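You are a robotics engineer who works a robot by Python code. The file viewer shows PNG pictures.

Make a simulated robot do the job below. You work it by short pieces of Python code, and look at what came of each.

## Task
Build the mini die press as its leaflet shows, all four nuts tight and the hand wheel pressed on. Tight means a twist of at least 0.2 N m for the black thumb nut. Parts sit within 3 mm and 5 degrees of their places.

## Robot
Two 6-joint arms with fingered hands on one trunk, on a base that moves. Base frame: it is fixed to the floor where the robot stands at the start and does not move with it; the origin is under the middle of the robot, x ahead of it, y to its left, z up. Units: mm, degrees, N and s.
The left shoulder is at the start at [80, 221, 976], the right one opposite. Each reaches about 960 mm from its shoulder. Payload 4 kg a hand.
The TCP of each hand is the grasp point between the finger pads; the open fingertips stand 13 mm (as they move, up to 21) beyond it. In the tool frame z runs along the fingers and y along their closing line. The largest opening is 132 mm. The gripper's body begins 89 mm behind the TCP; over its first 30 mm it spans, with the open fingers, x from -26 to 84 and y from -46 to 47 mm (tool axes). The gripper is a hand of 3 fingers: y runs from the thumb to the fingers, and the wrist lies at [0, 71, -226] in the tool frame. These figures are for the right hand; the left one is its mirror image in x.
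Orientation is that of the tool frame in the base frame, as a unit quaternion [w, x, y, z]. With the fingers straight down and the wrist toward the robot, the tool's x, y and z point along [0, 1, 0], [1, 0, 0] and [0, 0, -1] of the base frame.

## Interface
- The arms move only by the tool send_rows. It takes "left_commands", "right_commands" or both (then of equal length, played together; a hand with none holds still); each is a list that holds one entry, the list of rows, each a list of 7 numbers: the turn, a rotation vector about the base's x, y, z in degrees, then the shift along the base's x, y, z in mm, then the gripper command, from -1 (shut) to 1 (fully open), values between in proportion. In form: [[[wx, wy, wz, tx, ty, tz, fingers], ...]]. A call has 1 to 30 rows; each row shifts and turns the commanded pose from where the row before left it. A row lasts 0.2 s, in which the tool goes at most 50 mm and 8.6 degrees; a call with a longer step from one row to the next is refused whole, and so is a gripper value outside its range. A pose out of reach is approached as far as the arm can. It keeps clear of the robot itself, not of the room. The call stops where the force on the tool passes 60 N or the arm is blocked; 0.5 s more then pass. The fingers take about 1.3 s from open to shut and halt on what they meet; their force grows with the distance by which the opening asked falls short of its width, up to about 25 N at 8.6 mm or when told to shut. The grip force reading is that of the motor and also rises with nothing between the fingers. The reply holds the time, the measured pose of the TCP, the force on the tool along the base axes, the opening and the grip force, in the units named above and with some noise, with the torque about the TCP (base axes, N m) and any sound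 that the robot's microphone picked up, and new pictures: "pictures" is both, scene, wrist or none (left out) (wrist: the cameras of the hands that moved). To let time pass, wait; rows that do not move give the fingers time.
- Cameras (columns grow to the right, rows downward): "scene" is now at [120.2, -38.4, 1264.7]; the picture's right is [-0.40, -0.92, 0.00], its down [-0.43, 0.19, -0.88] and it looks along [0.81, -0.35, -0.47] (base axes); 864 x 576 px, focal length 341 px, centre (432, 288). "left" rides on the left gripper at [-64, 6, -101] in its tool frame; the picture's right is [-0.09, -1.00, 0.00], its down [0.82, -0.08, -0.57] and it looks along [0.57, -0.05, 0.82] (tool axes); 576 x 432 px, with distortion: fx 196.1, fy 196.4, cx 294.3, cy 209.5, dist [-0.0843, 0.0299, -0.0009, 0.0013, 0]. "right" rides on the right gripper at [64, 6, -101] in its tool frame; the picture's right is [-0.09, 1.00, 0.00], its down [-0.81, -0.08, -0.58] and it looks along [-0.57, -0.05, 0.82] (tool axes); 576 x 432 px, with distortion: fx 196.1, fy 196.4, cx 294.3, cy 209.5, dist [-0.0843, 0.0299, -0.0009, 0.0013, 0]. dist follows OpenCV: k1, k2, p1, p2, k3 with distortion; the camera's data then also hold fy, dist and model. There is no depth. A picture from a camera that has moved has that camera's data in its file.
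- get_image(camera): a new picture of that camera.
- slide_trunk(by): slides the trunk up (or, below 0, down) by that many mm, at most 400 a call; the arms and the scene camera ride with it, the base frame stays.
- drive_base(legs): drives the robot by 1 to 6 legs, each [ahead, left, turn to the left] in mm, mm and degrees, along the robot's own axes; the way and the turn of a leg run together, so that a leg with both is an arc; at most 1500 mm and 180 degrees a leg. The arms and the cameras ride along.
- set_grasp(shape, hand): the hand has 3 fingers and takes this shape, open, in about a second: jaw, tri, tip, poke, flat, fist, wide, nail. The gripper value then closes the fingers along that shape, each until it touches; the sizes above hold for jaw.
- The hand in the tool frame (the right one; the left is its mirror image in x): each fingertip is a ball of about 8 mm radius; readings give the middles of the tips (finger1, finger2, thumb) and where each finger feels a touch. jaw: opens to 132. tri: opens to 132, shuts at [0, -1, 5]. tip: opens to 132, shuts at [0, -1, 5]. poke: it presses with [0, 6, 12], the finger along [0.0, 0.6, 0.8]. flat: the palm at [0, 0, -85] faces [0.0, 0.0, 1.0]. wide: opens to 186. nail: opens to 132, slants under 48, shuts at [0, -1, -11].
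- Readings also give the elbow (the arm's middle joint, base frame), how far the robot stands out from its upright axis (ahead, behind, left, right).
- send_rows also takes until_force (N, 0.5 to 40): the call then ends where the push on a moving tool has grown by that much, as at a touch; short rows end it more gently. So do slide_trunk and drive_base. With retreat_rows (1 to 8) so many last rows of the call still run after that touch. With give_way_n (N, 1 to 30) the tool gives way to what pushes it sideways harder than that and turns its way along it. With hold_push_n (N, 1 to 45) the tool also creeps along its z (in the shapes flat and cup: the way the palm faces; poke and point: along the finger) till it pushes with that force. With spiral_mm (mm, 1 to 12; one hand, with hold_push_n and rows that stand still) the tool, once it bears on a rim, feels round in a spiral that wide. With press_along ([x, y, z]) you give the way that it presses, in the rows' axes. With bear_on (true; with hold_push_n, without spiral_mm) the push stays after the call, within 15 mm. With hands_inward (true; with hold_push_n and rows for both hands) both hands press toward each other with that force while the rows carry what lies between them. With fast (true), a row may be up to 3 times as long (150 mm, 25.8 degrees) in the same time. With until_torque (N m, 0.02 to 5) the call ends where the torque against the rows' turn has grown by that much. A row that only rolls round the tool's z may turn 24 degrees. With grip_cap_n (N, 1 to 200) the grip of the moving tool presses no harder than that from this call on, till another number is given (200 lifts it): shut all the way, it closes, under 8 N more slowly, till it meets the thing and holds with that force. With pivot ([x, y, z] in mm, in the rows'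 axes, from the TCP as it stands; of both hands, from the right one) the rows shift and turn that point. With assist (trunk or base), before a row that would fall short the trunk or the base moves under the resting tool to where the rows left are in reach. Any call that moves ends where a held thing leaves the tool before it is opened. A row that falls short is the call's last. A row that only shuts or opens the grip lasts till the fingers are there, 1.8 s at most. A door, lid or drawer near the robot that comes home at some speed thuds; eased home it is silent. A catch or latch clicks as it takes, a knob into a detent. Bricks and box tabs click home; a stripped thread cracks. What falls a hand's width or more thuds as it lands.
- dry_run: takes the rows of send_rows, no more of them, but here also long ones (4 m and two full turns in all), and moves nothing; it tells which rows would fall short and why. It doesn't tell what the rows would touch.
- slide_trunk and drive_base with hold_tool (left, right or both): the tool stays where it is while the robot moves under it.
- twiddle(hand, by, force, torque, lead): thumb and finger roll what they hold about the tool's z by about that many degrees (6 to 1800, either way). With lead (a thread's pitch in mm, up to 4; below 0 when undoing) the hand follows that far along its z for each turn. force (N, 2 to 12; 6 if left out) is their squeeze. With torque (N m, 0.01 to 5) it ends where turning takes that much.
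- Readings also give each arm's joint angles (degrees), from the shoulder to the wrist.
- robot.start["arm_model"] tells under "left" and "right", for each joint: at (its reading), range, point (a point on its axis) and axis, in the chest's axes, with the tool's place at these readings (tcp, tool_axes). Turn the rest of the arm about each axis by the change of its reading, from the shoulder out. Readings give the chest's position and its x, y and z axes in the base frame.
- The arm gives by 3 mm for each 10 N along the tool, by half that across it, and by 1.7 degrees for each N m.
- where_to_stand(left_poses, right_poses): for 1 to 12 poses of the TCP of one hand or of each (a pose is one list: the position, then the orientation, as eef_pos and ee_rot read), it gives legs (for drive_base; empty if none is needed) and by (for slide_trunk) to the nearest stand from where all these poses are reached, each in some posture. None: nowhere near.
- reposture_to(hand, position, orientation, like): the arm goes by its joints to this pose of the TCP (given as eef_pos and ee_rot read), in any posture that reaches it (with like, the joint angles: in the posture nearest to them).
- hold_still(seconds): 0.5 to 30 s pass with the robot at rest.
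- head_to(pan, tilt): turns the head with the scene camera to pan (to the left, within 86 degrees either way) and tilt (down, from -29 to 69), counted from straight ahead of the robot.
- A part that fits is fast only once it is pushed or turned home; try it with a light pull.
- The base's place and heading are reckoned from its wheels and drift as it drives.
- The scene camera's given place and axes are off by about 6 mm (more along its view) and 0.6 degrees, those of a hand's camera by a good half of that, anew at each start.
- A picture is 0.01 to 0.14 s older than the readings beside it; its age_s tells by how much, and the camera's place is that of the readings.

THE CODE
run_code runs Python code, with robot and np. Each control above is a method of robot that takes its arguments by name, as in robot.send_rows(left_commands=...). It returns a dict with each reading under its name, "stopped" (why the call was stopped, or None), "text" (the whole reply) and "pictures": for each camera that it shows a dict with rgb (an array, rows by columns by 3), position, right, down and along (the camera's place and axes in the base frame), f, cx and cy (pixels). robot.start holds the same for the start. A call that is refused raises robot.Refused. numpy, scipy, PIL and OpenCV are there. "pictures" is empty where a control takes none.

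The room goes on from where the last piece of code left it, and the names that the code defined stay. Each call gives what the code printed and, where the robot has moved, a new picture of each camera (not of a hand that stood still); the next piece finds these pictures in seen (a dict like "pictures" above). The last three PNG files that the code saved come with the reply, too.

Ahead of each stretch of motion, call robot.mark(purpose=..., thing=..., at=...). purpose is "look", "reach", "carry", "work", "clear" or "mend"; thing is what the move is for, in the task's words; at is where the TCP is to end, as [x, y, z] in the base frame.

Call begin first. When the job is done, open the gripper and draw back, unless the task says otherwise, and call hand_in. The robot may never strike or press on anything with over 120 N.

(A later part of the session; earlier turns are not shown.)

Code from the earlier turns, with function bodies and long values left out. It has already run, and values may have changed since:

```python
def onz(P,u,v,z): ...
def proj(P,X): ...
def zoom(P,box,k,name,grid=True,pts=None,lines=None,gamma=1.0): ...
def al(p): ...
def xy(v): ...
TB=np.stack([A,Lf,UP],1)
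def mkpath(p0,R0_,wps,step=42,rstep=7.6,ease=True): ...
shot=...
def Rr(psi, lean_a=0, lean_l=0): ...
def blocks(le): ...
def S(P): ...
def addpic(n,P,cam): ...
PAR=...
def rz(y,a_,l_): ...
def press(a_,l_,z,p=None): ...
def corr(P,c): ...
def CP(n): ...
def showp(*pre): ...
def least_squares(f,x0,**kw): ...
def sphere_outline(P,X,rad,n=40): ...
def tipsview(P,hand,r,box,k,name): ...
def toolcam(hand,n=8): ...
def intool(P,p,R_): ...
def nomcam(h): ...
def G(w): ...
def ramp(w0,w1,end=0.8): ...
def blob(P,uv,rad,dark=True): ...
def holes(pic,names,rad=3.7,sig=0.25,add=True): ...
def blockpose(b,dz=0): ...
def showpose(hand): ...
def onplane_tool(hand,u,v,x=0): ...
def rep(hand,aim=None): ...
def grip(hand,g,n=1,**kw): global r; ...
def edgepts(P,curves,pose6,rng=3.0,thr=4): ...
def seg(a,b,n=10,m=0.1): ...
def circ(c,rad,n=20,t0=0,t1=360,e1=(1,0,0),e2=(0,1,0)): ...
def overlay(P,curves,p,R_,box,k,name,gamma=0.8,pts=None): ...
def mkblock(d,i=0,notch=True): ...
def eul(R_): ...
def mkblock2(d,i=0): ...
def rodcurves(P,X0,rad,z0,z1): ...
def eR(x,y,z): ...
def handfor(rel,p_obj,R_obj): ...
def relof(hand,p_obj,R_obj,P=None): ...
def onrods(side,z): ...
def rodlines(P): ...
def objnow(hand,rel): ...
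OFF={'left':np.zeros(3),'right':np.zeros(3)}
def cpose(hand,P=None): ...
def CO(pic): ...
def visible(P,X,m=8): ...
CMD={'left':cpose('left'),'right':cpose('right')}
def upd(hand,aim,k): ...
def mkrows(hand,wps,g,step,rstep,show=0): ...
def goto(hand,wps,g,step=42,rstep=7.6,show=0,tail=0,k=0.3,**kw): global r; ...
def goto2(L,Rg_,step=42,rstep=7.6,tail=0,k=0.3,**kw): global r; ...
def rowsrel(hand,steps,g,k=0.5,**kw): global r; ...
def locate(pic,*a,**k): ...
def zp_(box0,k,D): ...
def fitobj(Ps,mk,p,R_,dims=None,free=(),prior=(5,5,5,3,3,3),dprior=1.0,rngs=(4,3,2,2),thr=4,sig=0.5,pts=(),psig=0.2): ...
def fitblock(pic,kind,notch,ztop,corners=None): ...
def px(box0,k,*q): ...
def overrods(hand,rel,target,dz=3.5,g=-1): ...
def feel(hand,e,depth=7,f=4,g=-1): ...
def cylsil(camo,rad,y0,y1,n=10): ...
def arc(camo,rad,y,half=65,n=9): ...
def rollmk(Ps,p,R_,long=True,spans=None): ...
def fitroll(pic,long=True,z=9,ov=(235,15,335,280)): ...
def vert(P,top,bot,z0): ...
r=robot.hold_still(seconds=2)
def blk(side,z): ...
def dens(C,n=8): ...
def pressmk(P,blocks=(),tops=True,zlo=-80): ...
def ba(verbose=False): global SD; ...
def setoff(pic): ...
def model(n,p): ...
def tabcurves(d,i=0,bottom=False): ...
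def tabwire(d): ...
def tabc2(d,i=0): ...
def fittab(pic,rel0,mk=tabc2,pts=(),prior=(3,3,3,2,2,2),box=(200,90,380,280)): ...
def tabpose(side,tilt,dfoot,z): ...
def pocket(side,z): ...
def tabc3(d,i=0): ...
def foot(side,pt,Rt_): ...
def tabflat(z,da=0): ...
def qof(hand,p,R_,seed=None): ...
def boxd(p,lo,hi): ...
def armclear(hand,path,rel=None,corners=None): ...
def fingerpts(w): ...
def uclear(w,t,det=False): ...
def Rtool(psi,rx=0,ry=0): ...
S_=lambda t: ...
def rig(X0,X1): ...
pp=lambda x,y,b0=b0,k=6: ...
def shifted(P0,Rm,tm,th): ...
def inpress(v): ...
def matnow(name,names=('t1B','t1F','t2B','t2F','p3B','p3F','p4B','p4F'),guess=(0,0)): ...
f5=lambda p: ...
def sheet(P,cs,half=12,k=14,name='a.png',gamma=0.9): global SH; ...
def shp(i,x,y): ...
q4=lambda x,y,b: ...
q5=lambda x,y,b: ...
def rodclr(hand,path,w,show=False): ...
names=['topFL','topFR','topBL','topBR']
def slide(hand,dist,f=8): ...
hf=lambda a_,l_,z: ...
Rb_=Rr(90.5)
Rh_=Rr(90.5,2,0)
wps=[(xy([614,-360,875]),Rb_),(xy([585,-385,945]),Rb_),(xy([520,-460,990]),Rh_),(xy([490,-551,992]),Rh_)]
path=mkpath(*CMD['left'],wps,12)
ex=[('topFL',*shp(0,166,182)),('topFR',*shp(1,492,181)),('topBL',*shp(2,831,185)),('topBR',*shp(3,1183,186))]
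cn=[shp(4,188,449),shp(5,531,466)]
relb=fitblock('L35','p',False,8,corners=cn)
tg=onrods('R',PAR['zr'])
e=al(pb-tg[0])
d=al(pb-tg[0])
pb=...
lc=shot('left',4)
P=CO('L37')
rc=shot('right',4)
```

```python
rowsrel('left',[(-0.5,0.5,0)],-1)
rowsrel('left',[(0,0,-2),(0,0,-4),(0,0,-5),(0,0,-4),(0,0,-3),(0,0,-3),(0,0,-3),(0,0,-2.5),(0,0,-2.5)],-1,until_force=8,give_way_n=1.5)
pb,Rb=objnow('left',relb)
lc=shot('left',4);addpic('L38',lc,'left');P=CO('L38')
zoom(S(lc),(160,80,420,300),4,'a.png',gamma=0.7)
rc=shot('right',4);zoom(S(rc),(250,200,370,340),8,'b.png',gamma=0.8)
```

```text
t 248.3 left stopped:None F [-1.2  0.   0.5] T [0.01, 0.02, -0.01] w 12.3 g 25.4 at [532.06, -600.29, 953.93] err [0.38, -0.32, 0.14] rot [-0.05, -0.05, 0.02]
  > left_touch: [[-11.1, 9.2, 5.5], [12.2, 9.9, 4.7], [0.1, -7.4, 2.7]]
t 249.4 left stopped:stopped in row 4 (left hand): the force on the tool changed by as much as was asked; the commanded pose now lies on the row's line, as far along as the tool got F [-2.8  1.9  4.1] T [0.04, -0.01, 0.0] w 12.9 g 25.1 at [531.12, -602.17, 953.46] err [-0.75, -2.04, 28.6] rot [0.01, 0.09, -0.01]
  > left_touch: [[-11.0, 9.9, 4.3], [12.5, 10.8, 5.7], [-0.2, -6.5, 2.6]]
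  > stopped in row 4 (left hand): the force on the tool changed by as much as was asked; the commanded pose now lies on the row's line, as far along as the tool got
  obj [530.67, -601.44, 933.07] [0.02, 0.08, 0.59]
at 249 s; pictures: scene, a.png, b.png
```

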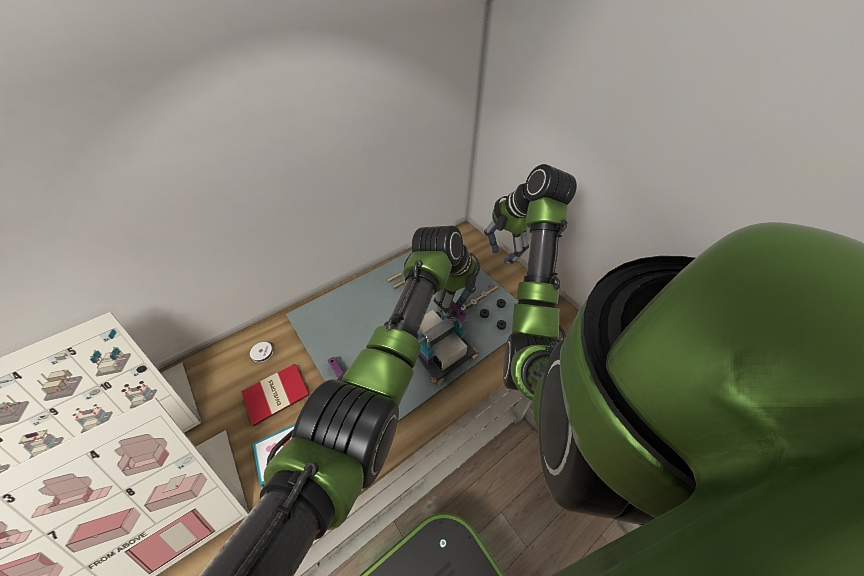

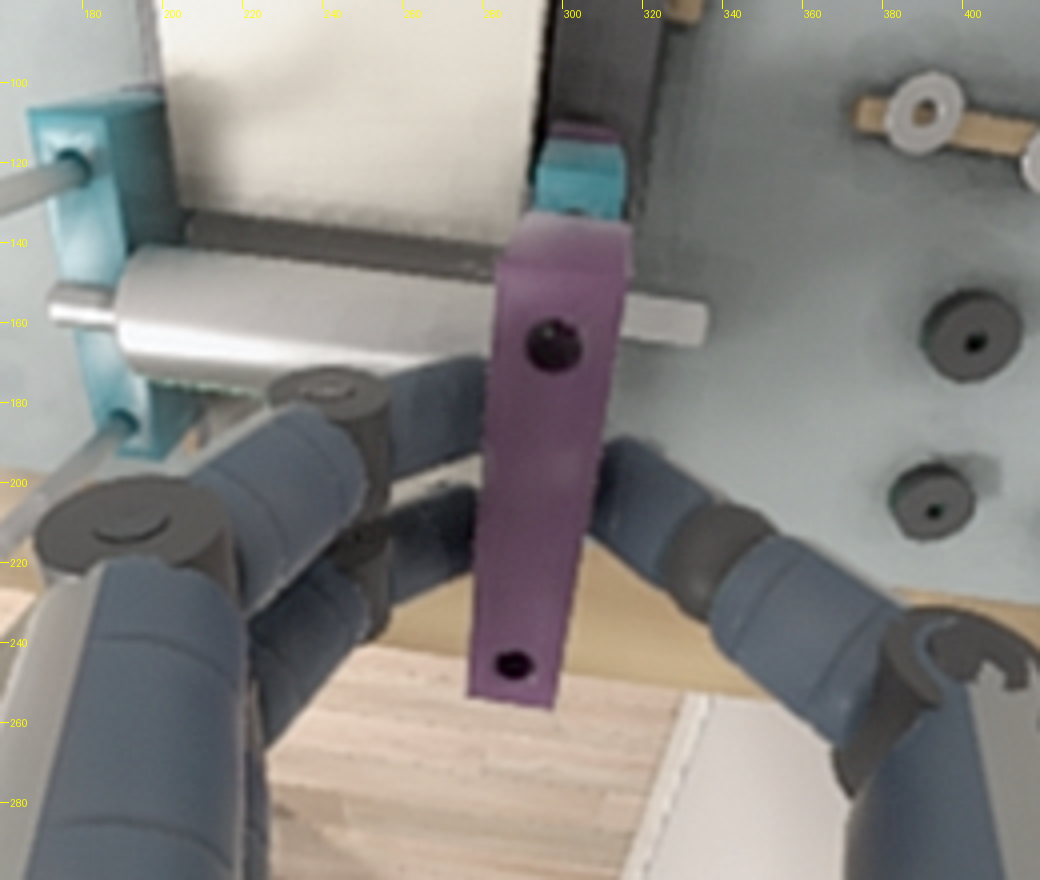

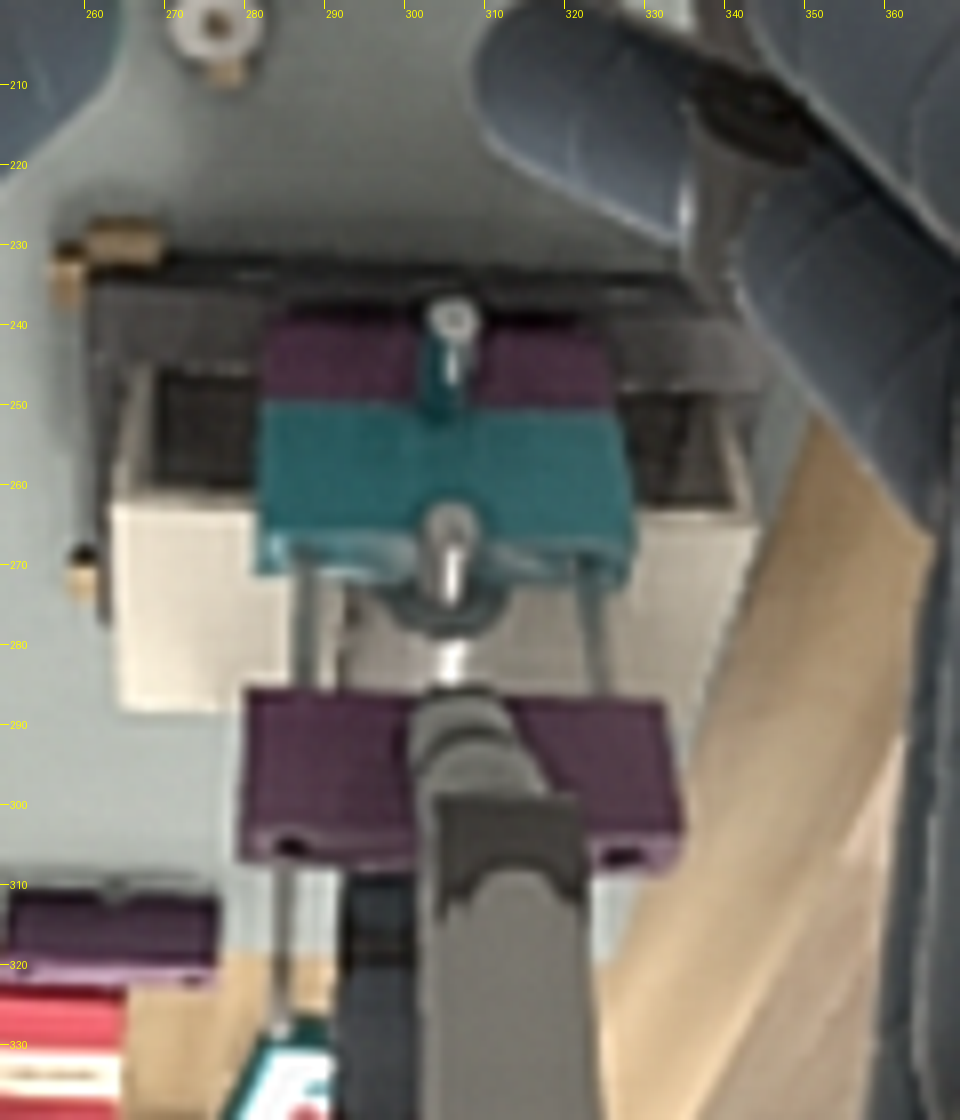

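```python
robot.mark(purpose='work',thing='purple block',at=[float(x) for x in handfor(relb,*onrods('R',904))[0]])
rowsrel('left',[(0,0,0)]*3,-1,hold_push_n=5,spiral_mm=1.5)
pb,Rb=objnow('left',relb)
lc=shot('left',4);addpic('L39',lc,'left');P=CO('L39')
zoom(S(lc),(160,80,420,300),4,'a.png',gamma=0.7)
rc=shot('right',4);zoom(S(rc),(250,200,370,340),8,'b.png',gamma=0.8)
```

```text
t 258.0 left stopped:stopped in row 3 (left hand): it sank and bears again, or is held from two sides; the commanded pose is now the measured one F [-0.7 -0.6  1.9] T [0.02, 0.0, 0.05] w 12.9 g 25.2 at [532.06, -601.23, 928.02] err [0.94, 0.94, -25.44] rot [-0.02, 0.14, -0.79]
  > left_touch: [[-11.2, 10.4, 4.5], [11.4, 9.9, 5.4], [0.2, -6.4, 2.4]]
  > the left tool went since the first touch: [-0.3, -0.3, -25.7]
  > stopped in row 3 (left hand): it sank and bears again, or is held from two sides; the commanded pose is now the measured one
  obj [531.57, -600.5, 907.63] [0.0, 0.23, -0.21]
at 258 s; pictures: scene, left, a.png, b.png
```

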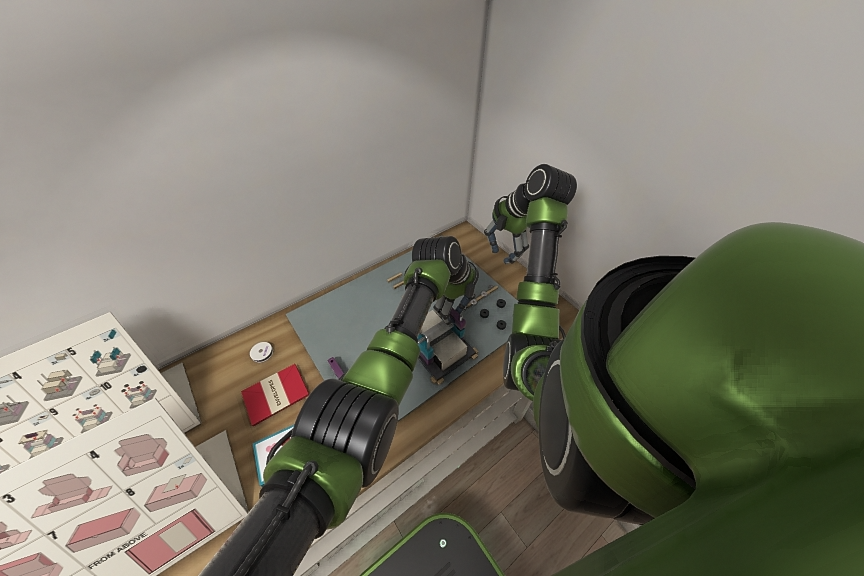

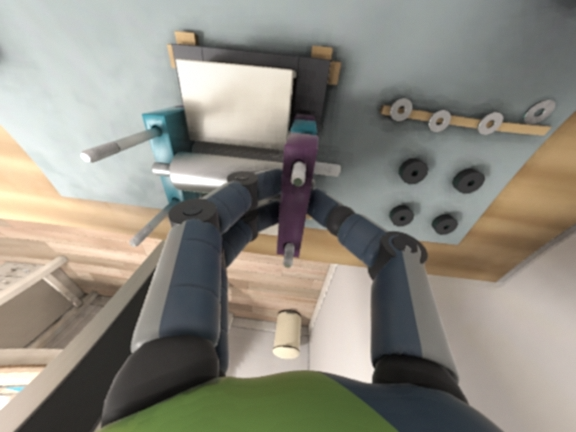

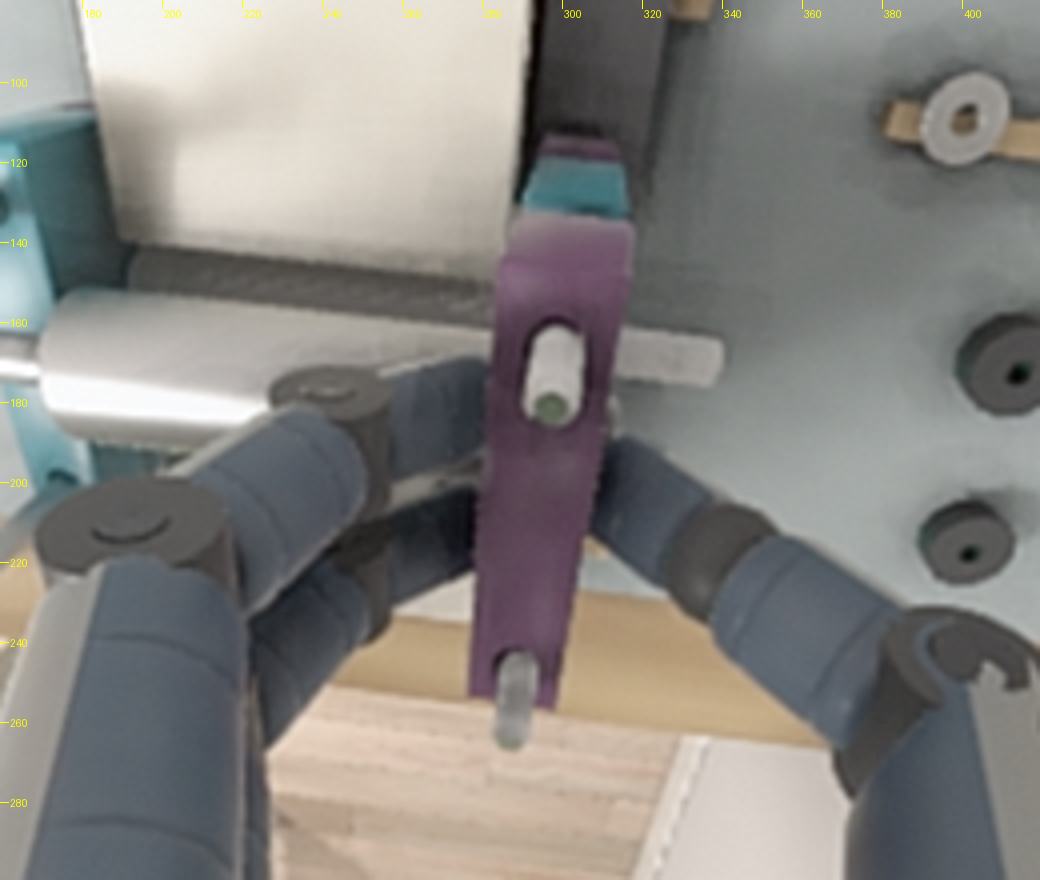

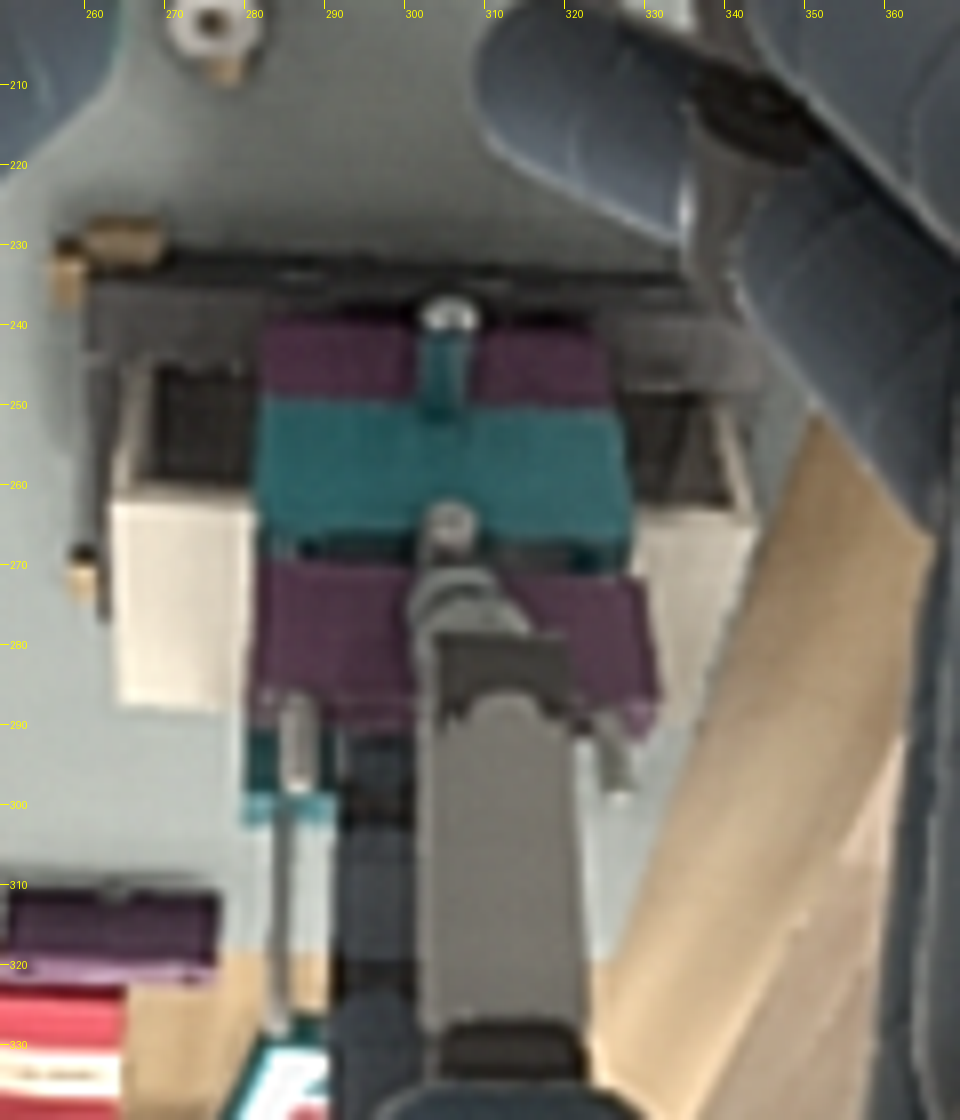

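```python
robot.mark(purpose='clear',thing='purple block',at=[float(x) for x in cpose('left')[0]+[0,0,55]])
grip('left',G(26))
rc=shot('right',4);zoom(S(rc),(250,200,370,340),8,'b.png',gamma=0.8)
```

```text
t 259.4 left stopped:None F [-0.1  0.5  0.2] T [-0.0, -0.01, -0.03] w 25.8 g 0.1 at [531.83, -601.64, 927.72]
  tips [[-11.6, 21.2, 5.3], [12.0, 21.3, 4.0], [-0.2, -21.9, 3.7]]
at 259 s; pictures: scene, left, b.png
```

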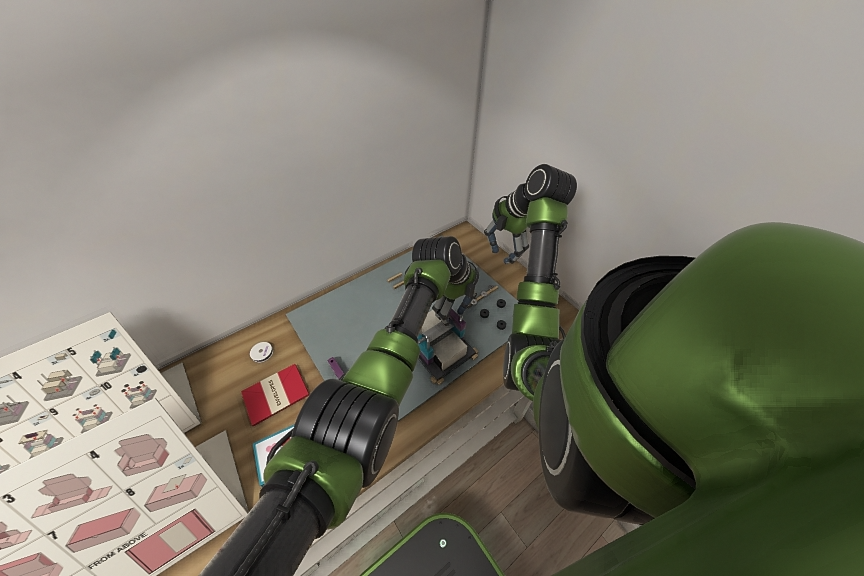

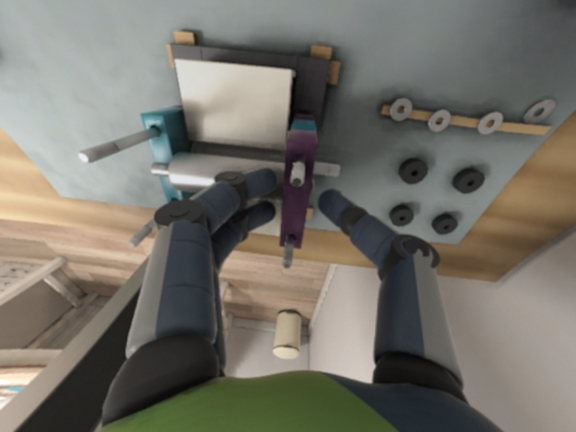

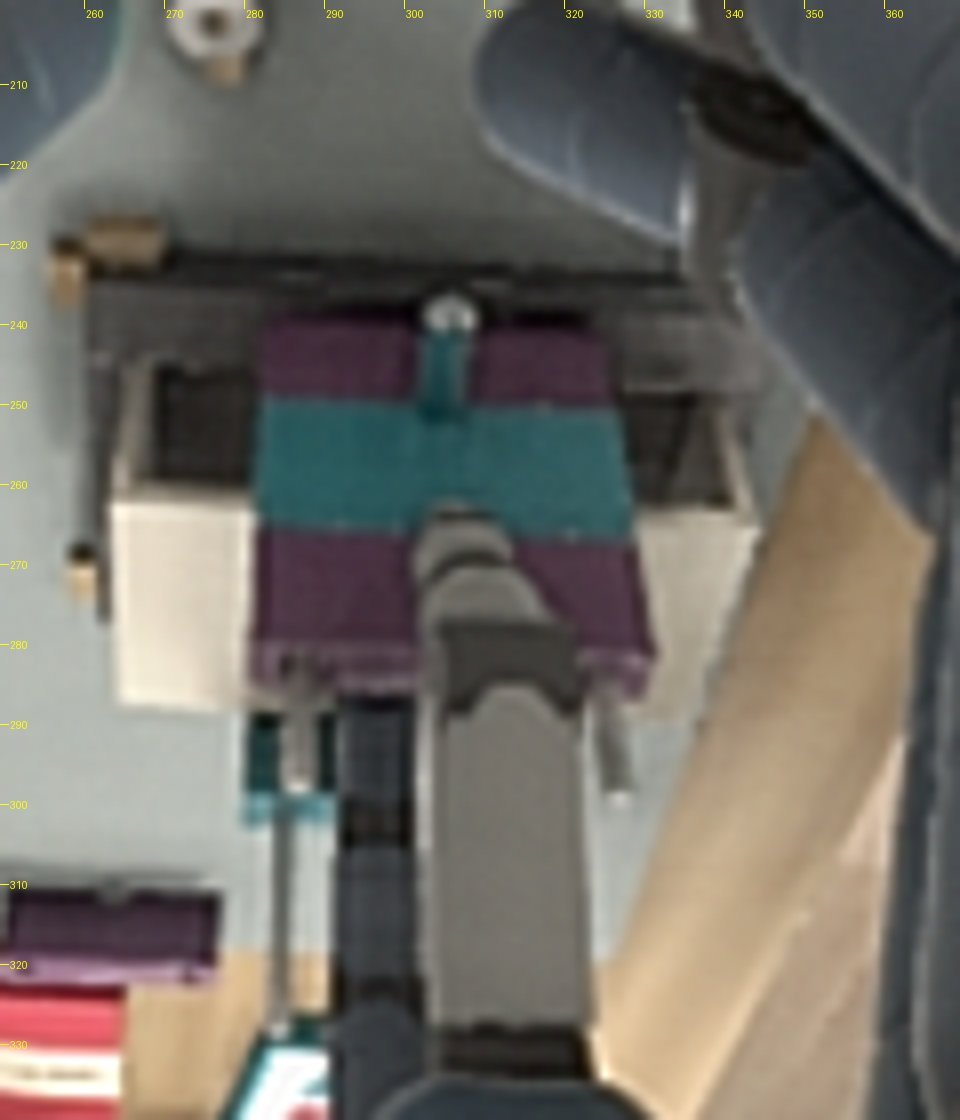

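```python
bp=blockpose('p3',26)
CMD['left']=cpose('left');p0_,R0_=CMD['left'];a0=al(p0_)
wl=[(xy(a0+[0,0,22]),R0_),(xy([a0[0],a0[1]+5,978]),R0_),(xy([550,-520,994]),Rr(90.3)),(xy([590,-390,965]),bp[1]),(bp[0]+[0,0,28],bp[1]),bp]
rodclr('left',mkpath(*CMD['left'],wl),26)
robot.mark(purpose='reach',thing='purple block',at=[float(x) for x in blockpose('p3')[0]])
goto('left',wl,G(26),tail=1,k=0.6)
lc=shot('left',4);addpic('L40',lc,'left');P=locate('L40',['p3B','p3F'])
zoom(S(lc),(220,60,400,260),4,'a.png',pts=[proj(P,xy(model(n,PAR)))[0] for n in ['p3B','p3F']])
showpose('left')
```

```text
rod clearance [13, 26, 32, 26, 22, 42, 68, 92, 120, 135, 135]
rows 11 min margin 23 max joint step 13
t 262.8 left stopped:None F [ 0.3 -1.   0.1] T [0.0, -0.02, 0.0] w 26.2 g 0.2 at [610.34, -311.19, 875.14] err [0.66, 0.87, -1.59] rot [-0.3, 0.09, -0.22]
locate L40 d [1.44, 0.12, 1.41] OFF [1.48, 0.95, 1.71] res [-0.5, -0.3, 6.5, 3.0]
left cam-derived [611.78, -311.07, 876.55] psi,ry,rx [90.26, 0.09, -0.3]
at 263 s; pictures: scene, left, a.png
```

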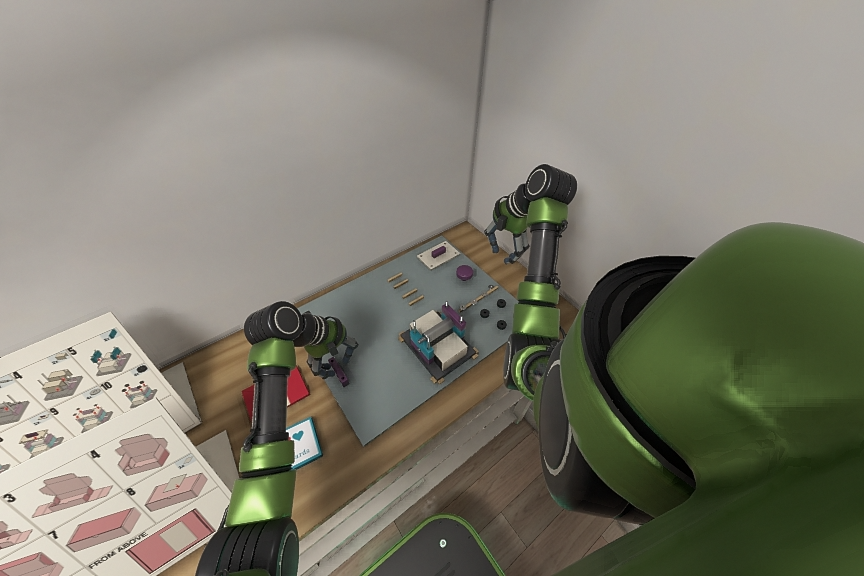

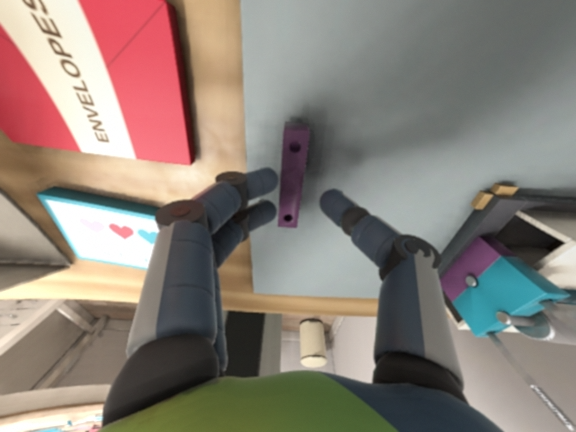

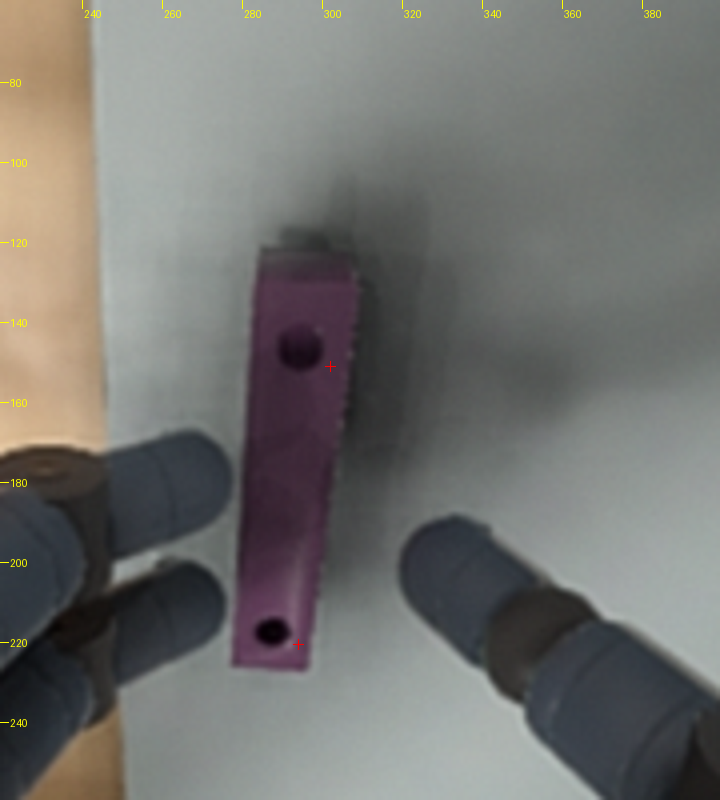

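```python
dd=TB@np.array([1.44,0.12,1.41]);OFF['left']=OFF['left']-dd;CMD['left']=(CMD['left'][0]-dd,CMD['left'][1])
P=CO('L40')
hb=al(onz(P,*q4(300,347,(220,60)),PAR['zp']));hf_=al(onz(P,*q4(272,631,(220,60)),PAR['zp']));print(hb,hf_,model('p3B',PAR),model('p3F',PAR))
sc=shot('scene',4);addpic('P15',sc,'scene')
zoom(S(sc),(280,200,580,440),5,'a.png',pts=[proj(CP('P15'),xy(model(n,PAR)))[0] for n in ['p3B','p3F','plBL','plFL','plFR','plBR','topFL','topFR','topBL','topBR','baseFL','baseFR','baseBL']])
```

```text
[ 639.3 -306.9  855.2] [ 584.1 -307.   855.2] [ 637.6 -311.8  855.2] [ 581.8 -312.3  855.2]
at 263 s; pictures: a.png
```

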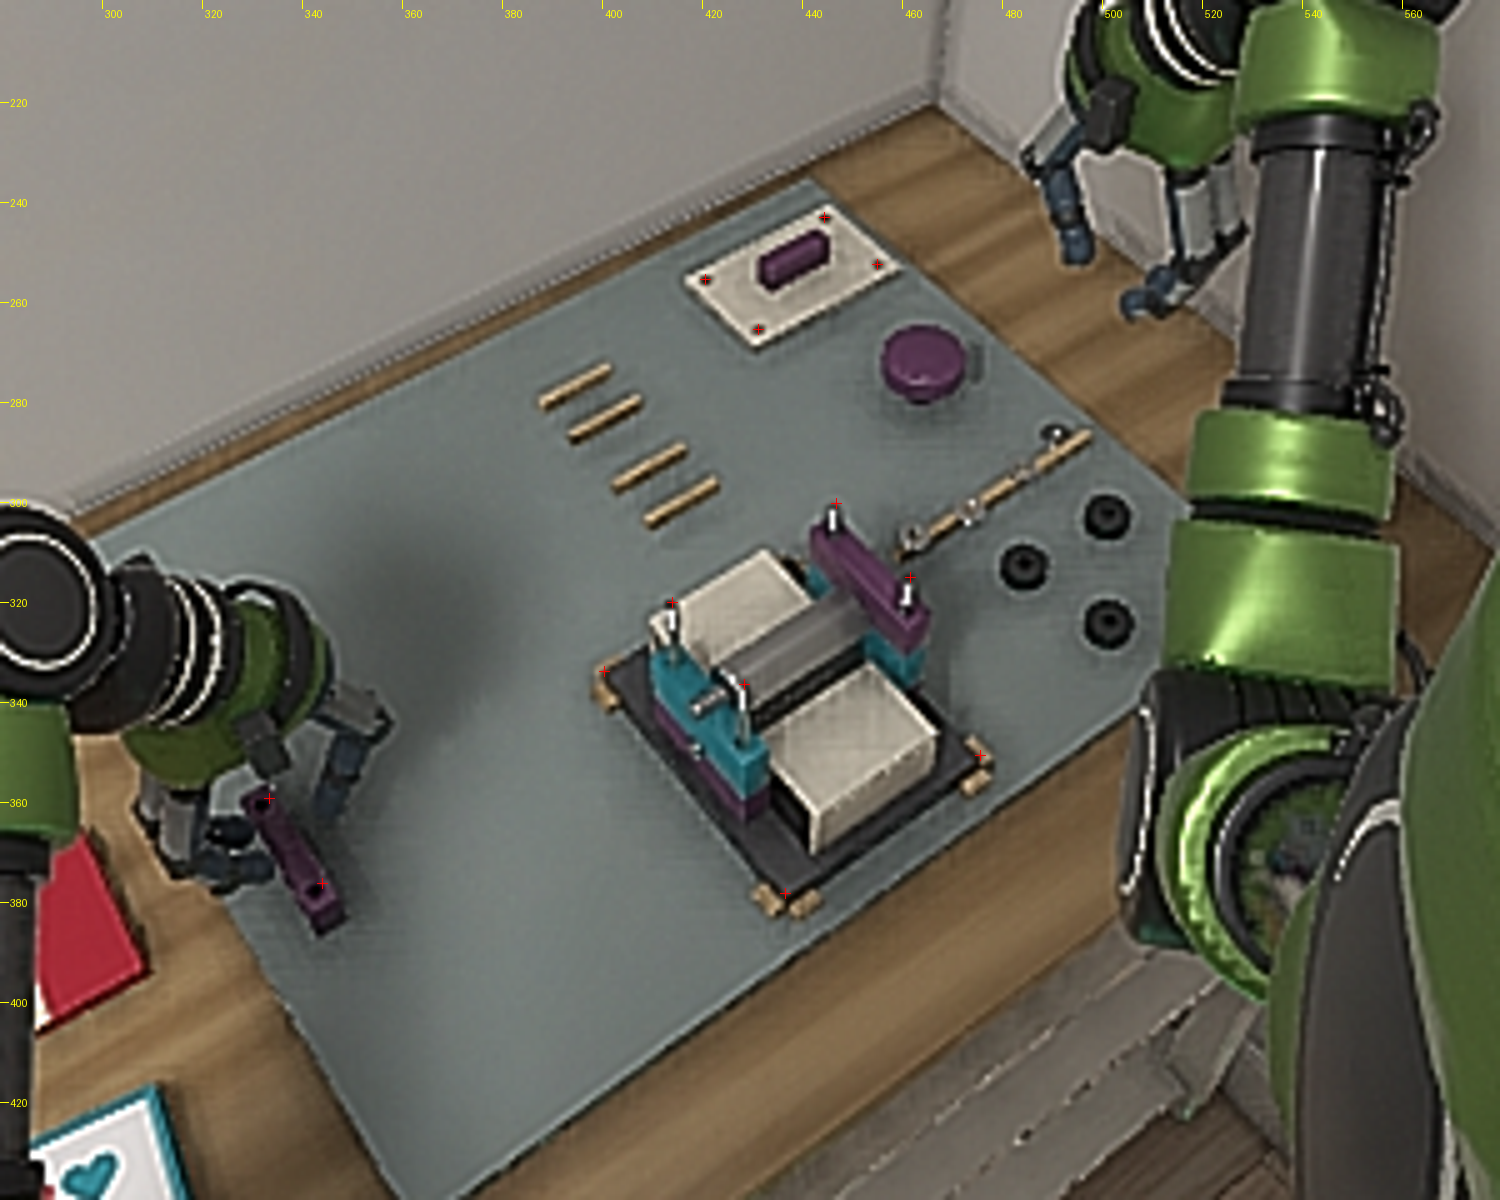

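```python
PAR.update(p3a=611.7,p3l=-307.0,p3y=0.1)
P=locate('L40',['p3B','p3F'])
bp=blockpose('p3',2.0)
goto('left',[(bp[0]+[0,0,12],bp[1]),bp],G(26),step=12,k=0.6)
grip('left',-1)
if 10<r['left_gripper_width']<15:
    wps=[(xy([611,-307,880]),Rb_),(xy([585,-345,945]),Rb_),(xy([525,-420,988]),Rh_),(xy([493,-470,992]),Rh_)]
    robot.mark(purpose='carry',thing='purple block',at=[float(x) for x in xy(press(0,48.8,928))])
    goto('left',wps,-1,step=38,tail=1,k=0.6)
    lc=shot('left',4);addpic('L41',lc,'left');P=CO('L41')
    zoom(S(lc),(240,40,520,280),4,'b.png',pts=[proj(P,xy(model(n,PAR)))[0] for n in names])
    sheet(lc,[proj(P,xy(model(n,PAR)))[0] for n in names]+[(291,134),(317,136)])
```

```text
locate L40 d [1.58, -0.12, 1.39] OFF [1.62, 0.71, 1.69] res [0.0, -0.2, -0.0, 0.6]
t 264.1 left stopped:None F [-0.1 -0.1 -0.7] T [0.01, 0.03, 0.02] w 26.2 g 0.0 at [610.48, -307.53, 854.35] err [-1.22, -0.53, 1.62] rot [-0.29, 0.11, 0.13]
t 265.3 left stopped:None F [ 0.2 -0.2 -0.4] T [0.04, -0.0, 0.0] w 12.6 g 24.6 at [610.56, -307.43, 854.08]
  > left_touch: [[-11.1, 9.7, 4.7], [12.4, 9.4, 5.6], [0.1, -6.3, 3.4]]
  tips [[-11.1, 13.9, 5.0], [11.3, 14.3, 4.4], [0.7, -12.4, 3.3]]
rows 9 min margin 20 max joint step 4
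t 267.7 left stopped:None F [ 0.7  0.9 -0.8] T [-0.03, 0.01, -0.01] w 13.2 g 24.8 at [490.06, -472.62, 993.22] err [-2.94, -2.62, 1.22] rot [-0.02, -0.08, 0.39]
  > left_touch: [[-12.1, 9.4, 5.3], [11.9, 8.7, 5.4], [-0.1, -7.1, 2.8]]
at 268 s; pictures: scene, left, b.png, a.png
```

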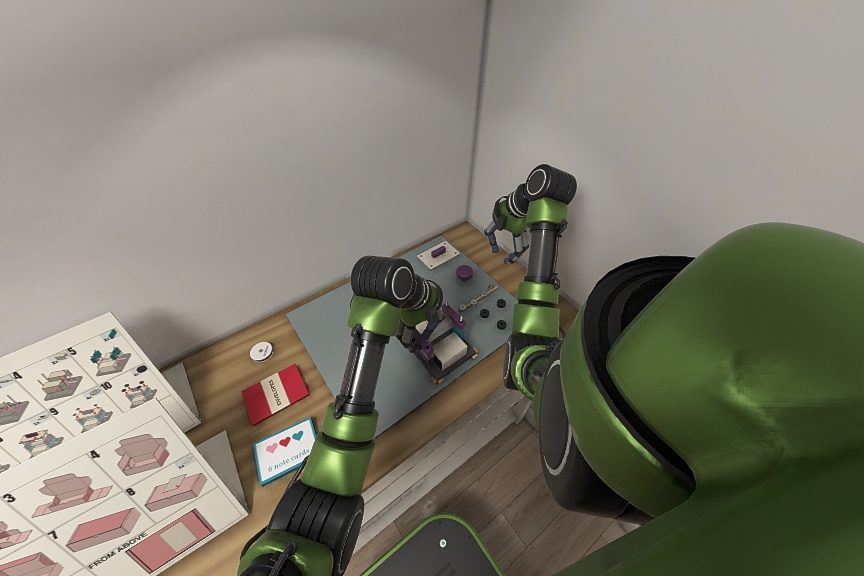

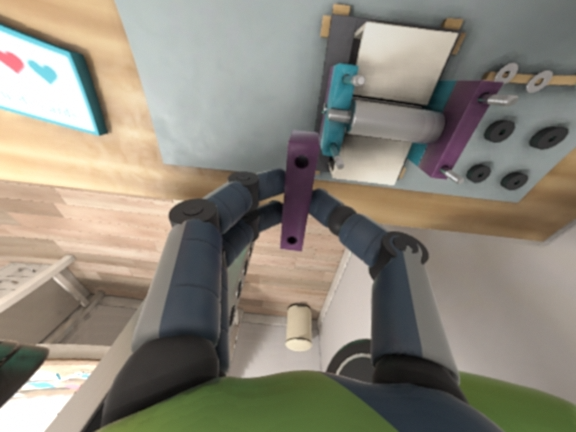

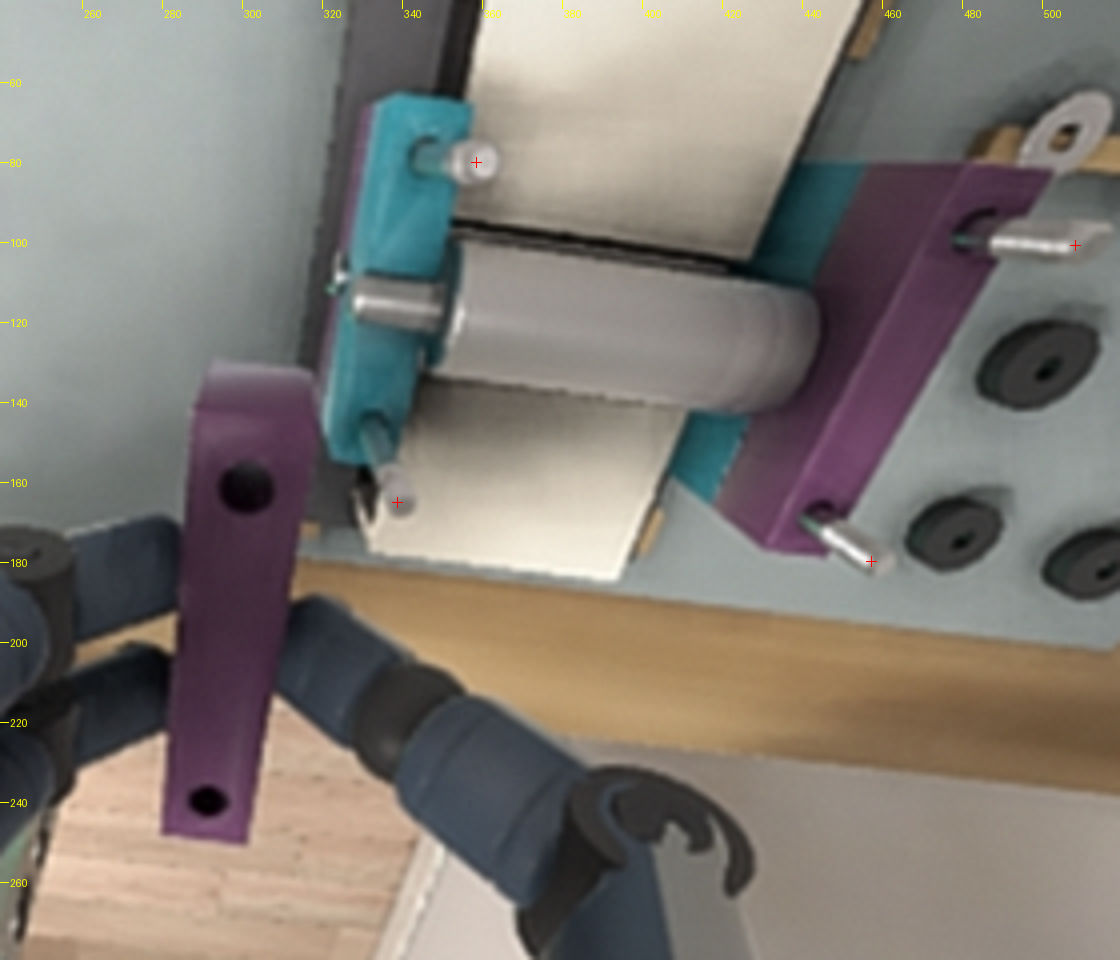

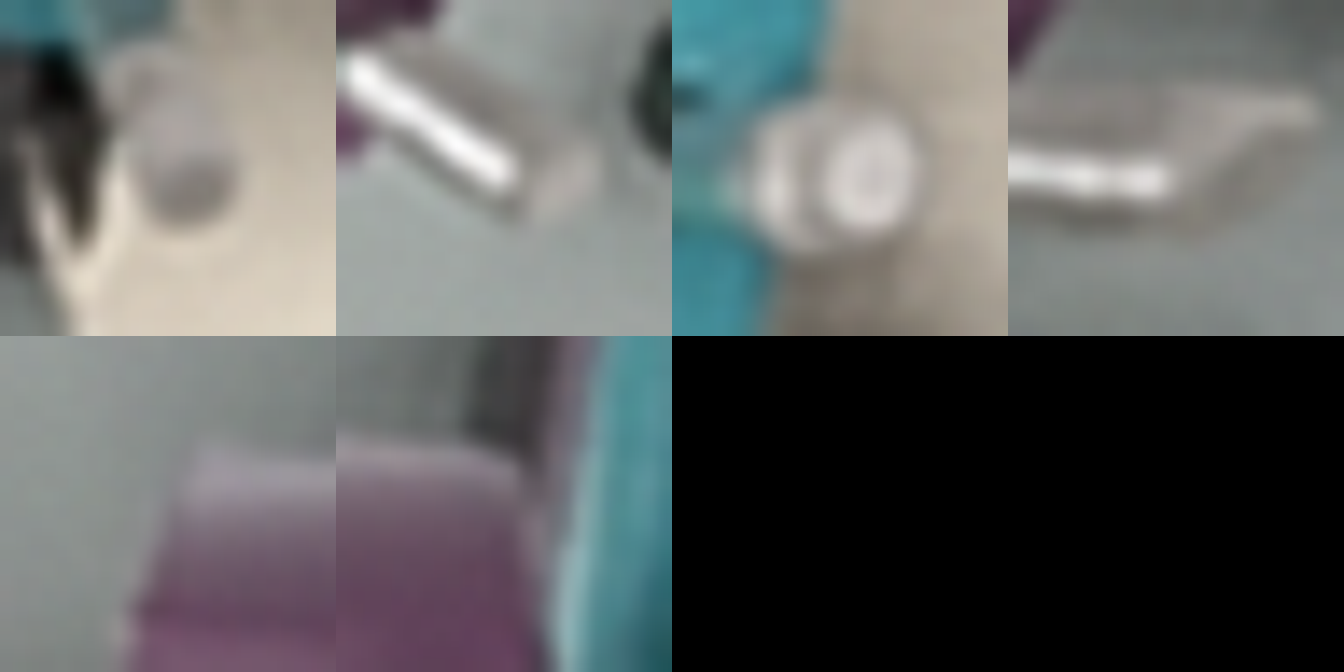

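```python
ex=[('topFL',*shp(0,188,188)),('topFR',*shp(1,560,186)),('topBL',*shp(2,871,175)),('topBR',*shp(3,1250,176))]
cn=[shp(4,198,437),shp(5,523,456)]
P=locate('L41',[],extra=ex,zprior=1.5)
print([inpress(al(onz(P,u,v,PAR['zr']))).tolist() for n,u,v in ex])
relb=fitblock('L41','p',False,4,corners=cn)
tg=onrods('L',PAR['zr'])
e=overrods('left',relb,tg)
lc=shot('left',4);addpic('L42',lc,'left');P=CO('L42')
zoom(S(lc),(260,80,500,260),5,'a.png',lines=rodlines(P),pts=[proj(P,xy(model(n,PAR)))[0] for n in ('topFR','topBR')])
```

```text
locate L41 d [-0.19, 0.76, -1.9] OFF [1.43, 1.47, -0.21] res [0.4, 0.1, -0.4, 0.2, -0.0, 0.0, 0.0, -0.3]
[[-27.9, 49.1, 952.7], [-27.7, -49.1, 952.7], [27.9, 48.8, 952.7], [27.8, -48.9, 952.7]]
fit n=105 med 0.21px dx [0.1, -0.06, -0.95, -1.43, -0.4, -0.27] sd [0.18, 0.05, 0.33, 0.3, 0.3, 0.1] {'H': 28.08} [[-0.0, 0.2], [0.4, 0.1]]
bottom [ 490.2 -472.4  966.3] [-2.45, -0.5, 0.63] in tool [-0.3 -1.4 24.9]
rows 5 min margin 24 max joint step 5
t 269.3 left stopped:None F [-0.4  0.  -0.7] T [0.01, -0.01, 0.02] w 13.2 g 24.6 at [531.27, -500.47, 980.15] err [0.87, 1.87, -1.06] rot [-0.02, 0.09, -0.08]
  > left_touch: [[-11.9, 9.0, 5.1], [11.5, 9.8, 5.2], [0.3, -7.0, 3.0]]
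  obj [531.35, -499.97, 955.17] [-0.02, 0.09, 0.53]
  offset [0.83, 1.86, 2.44]
at 269 s; pictures: scene, left, b.png, a.png
```

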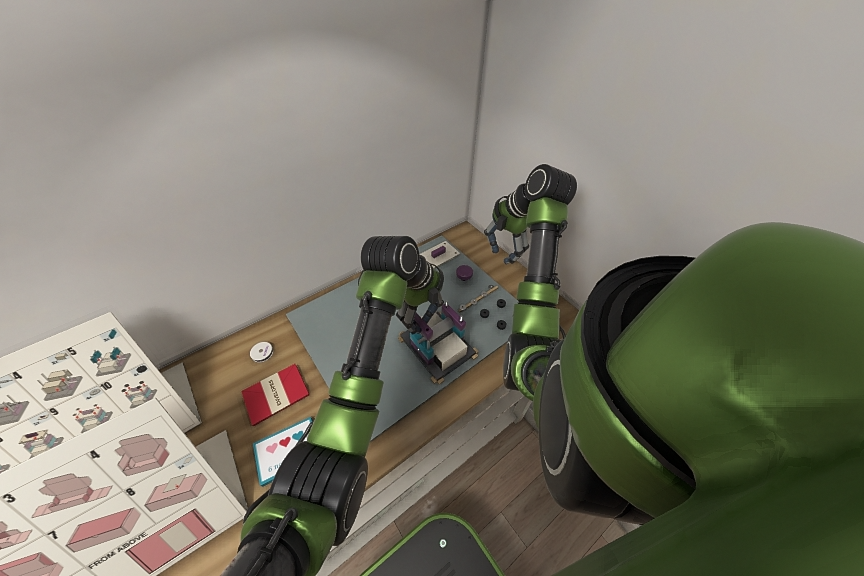

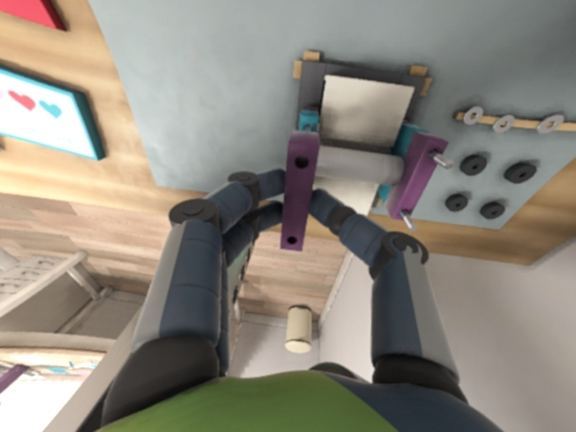

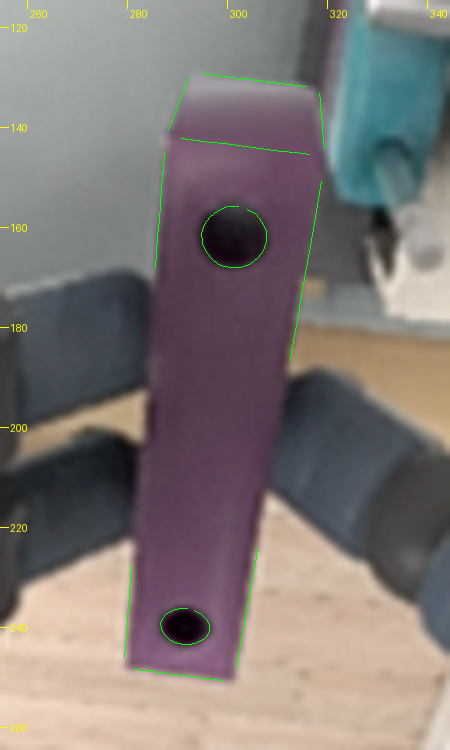

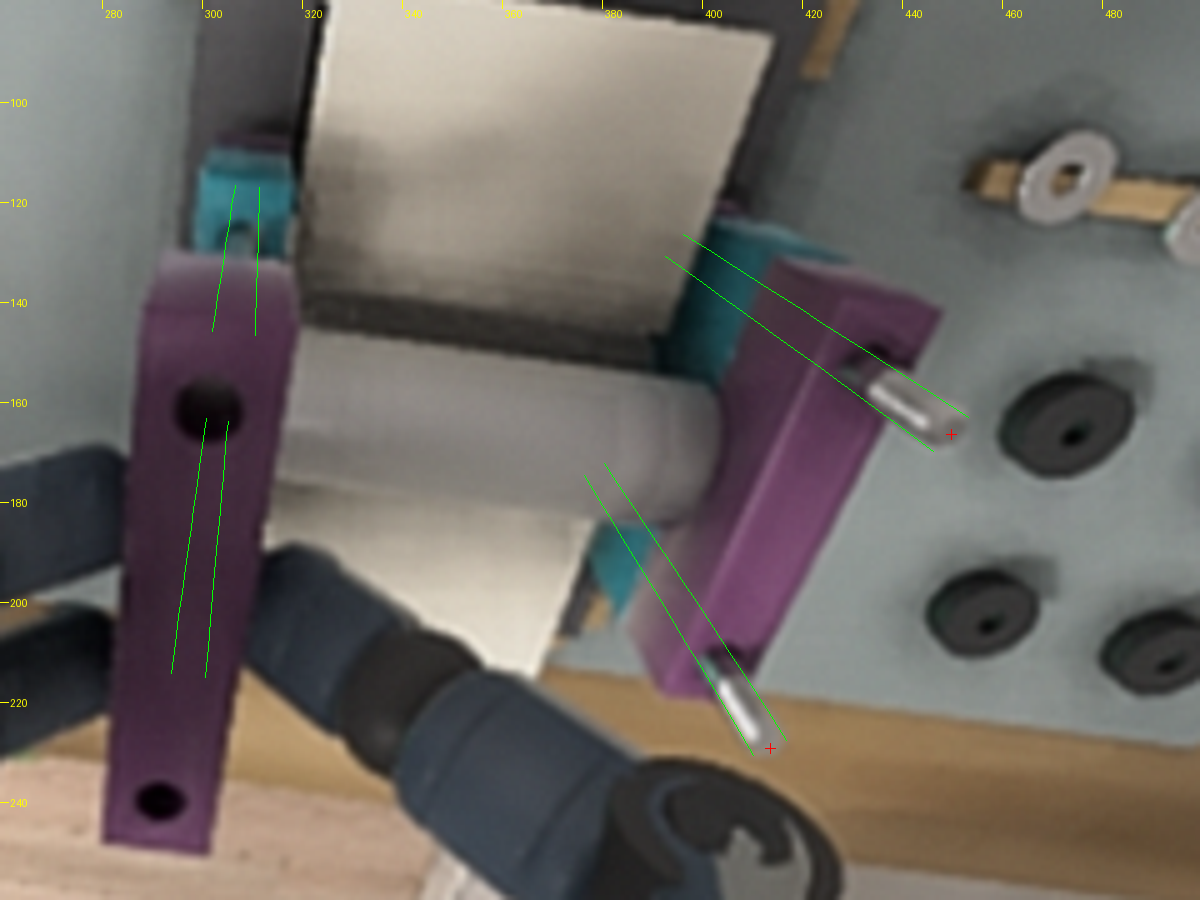

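```python
P=locate('L42',[],extra=[('topBR',*q5(950,433,(260,80))),('topFR',*q5(768,745,(260,80)))],zprior=0.3)
pb,Rb=objnow('left',relb);e=al(pb-tg[0]);print(e)
feel('left',e)
pb,Rb=objnow('left',relb);d=al(pb-tg[0]);print(d)
if not r['stopped']:
    robot.mark(purpose='carry',thing='purple block',at=[float(x) for x in handfor(relb,*onrods('L',903))[0]])
    dist=al(pb)[2]-919
    rowsrel('left',[(0,0,-4)]+[(0,0,-(dist-4)/4)]*4+[(0,0,-3)]*3+[(0,0,-2.5)]*3,-1,until_force=5,give_way_n=1.5)
    pb,Rb=objnow('left',relb)
    if r['stopped'] and 930<al(pb)[2]<937:
        rowsrel('left',[(0,0,0)]*3,-1,hold_push_n=5,spiral_mm=1.5);pb,Rb=objnow('left',relb)
lc=shot('left',4);addpic('L43',lc,'left');P=CO('L43')
zoom(S(lc),(240,80,500,300),4,'a.png',gamma=0.7)
sc=shot('scene',4);zoom(S(sc),(390,290,490,390),8,'b.png')
```

```text
locate L42 d [-0.29, -0.43, 0.05] OFF [1.14, 1.04, -0.17] res [-0.1, -0.2, 0.1, 0.3]
  obj [531.06, -500.4, 955.22] [-0.02, 0.09, 0.53]
[0.5 1.4 2.5]
t 271.2 left stopped:None F [-1.1  0.7 -0.7] T [0.01, -0.01, 0.02] w 13.3 g 24.8 at [532.21, -502.2, 970.21] err [1.97, 0.52, 0.79] rot [0.12, -0.04, 0.11]
  > left_touch: [[-11.8, 7.9, 3.3], [11.5, 7.6, 3.3], [0.1, -7.9, 3.0]]
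  obj [532.31, -501.64, 945.24] [0.1, 0.02, 0.67]
[ 1.8  0.2 -7.5]
t 273.7 left stopped:None F [-2.2 -0.4  2.9] T [0.0, 0.0, 0.0] w 13.4 g 24.6 at [531.19, -501.82, 929.47] err [-0.03, 0.63, 2.38] rot [-0.13, -0.15, 0.03]
  > left_touch: [[-11.0, 9.3, 3.8], [11.7, 9.9, 3.9], [0.2, -8.0, 4.2]]
  obj [531.36, -501.35, 904.49] [-0.09, -0.11, 0.64]
at 274 s; pictures: scene, left, a.png, b.png
```

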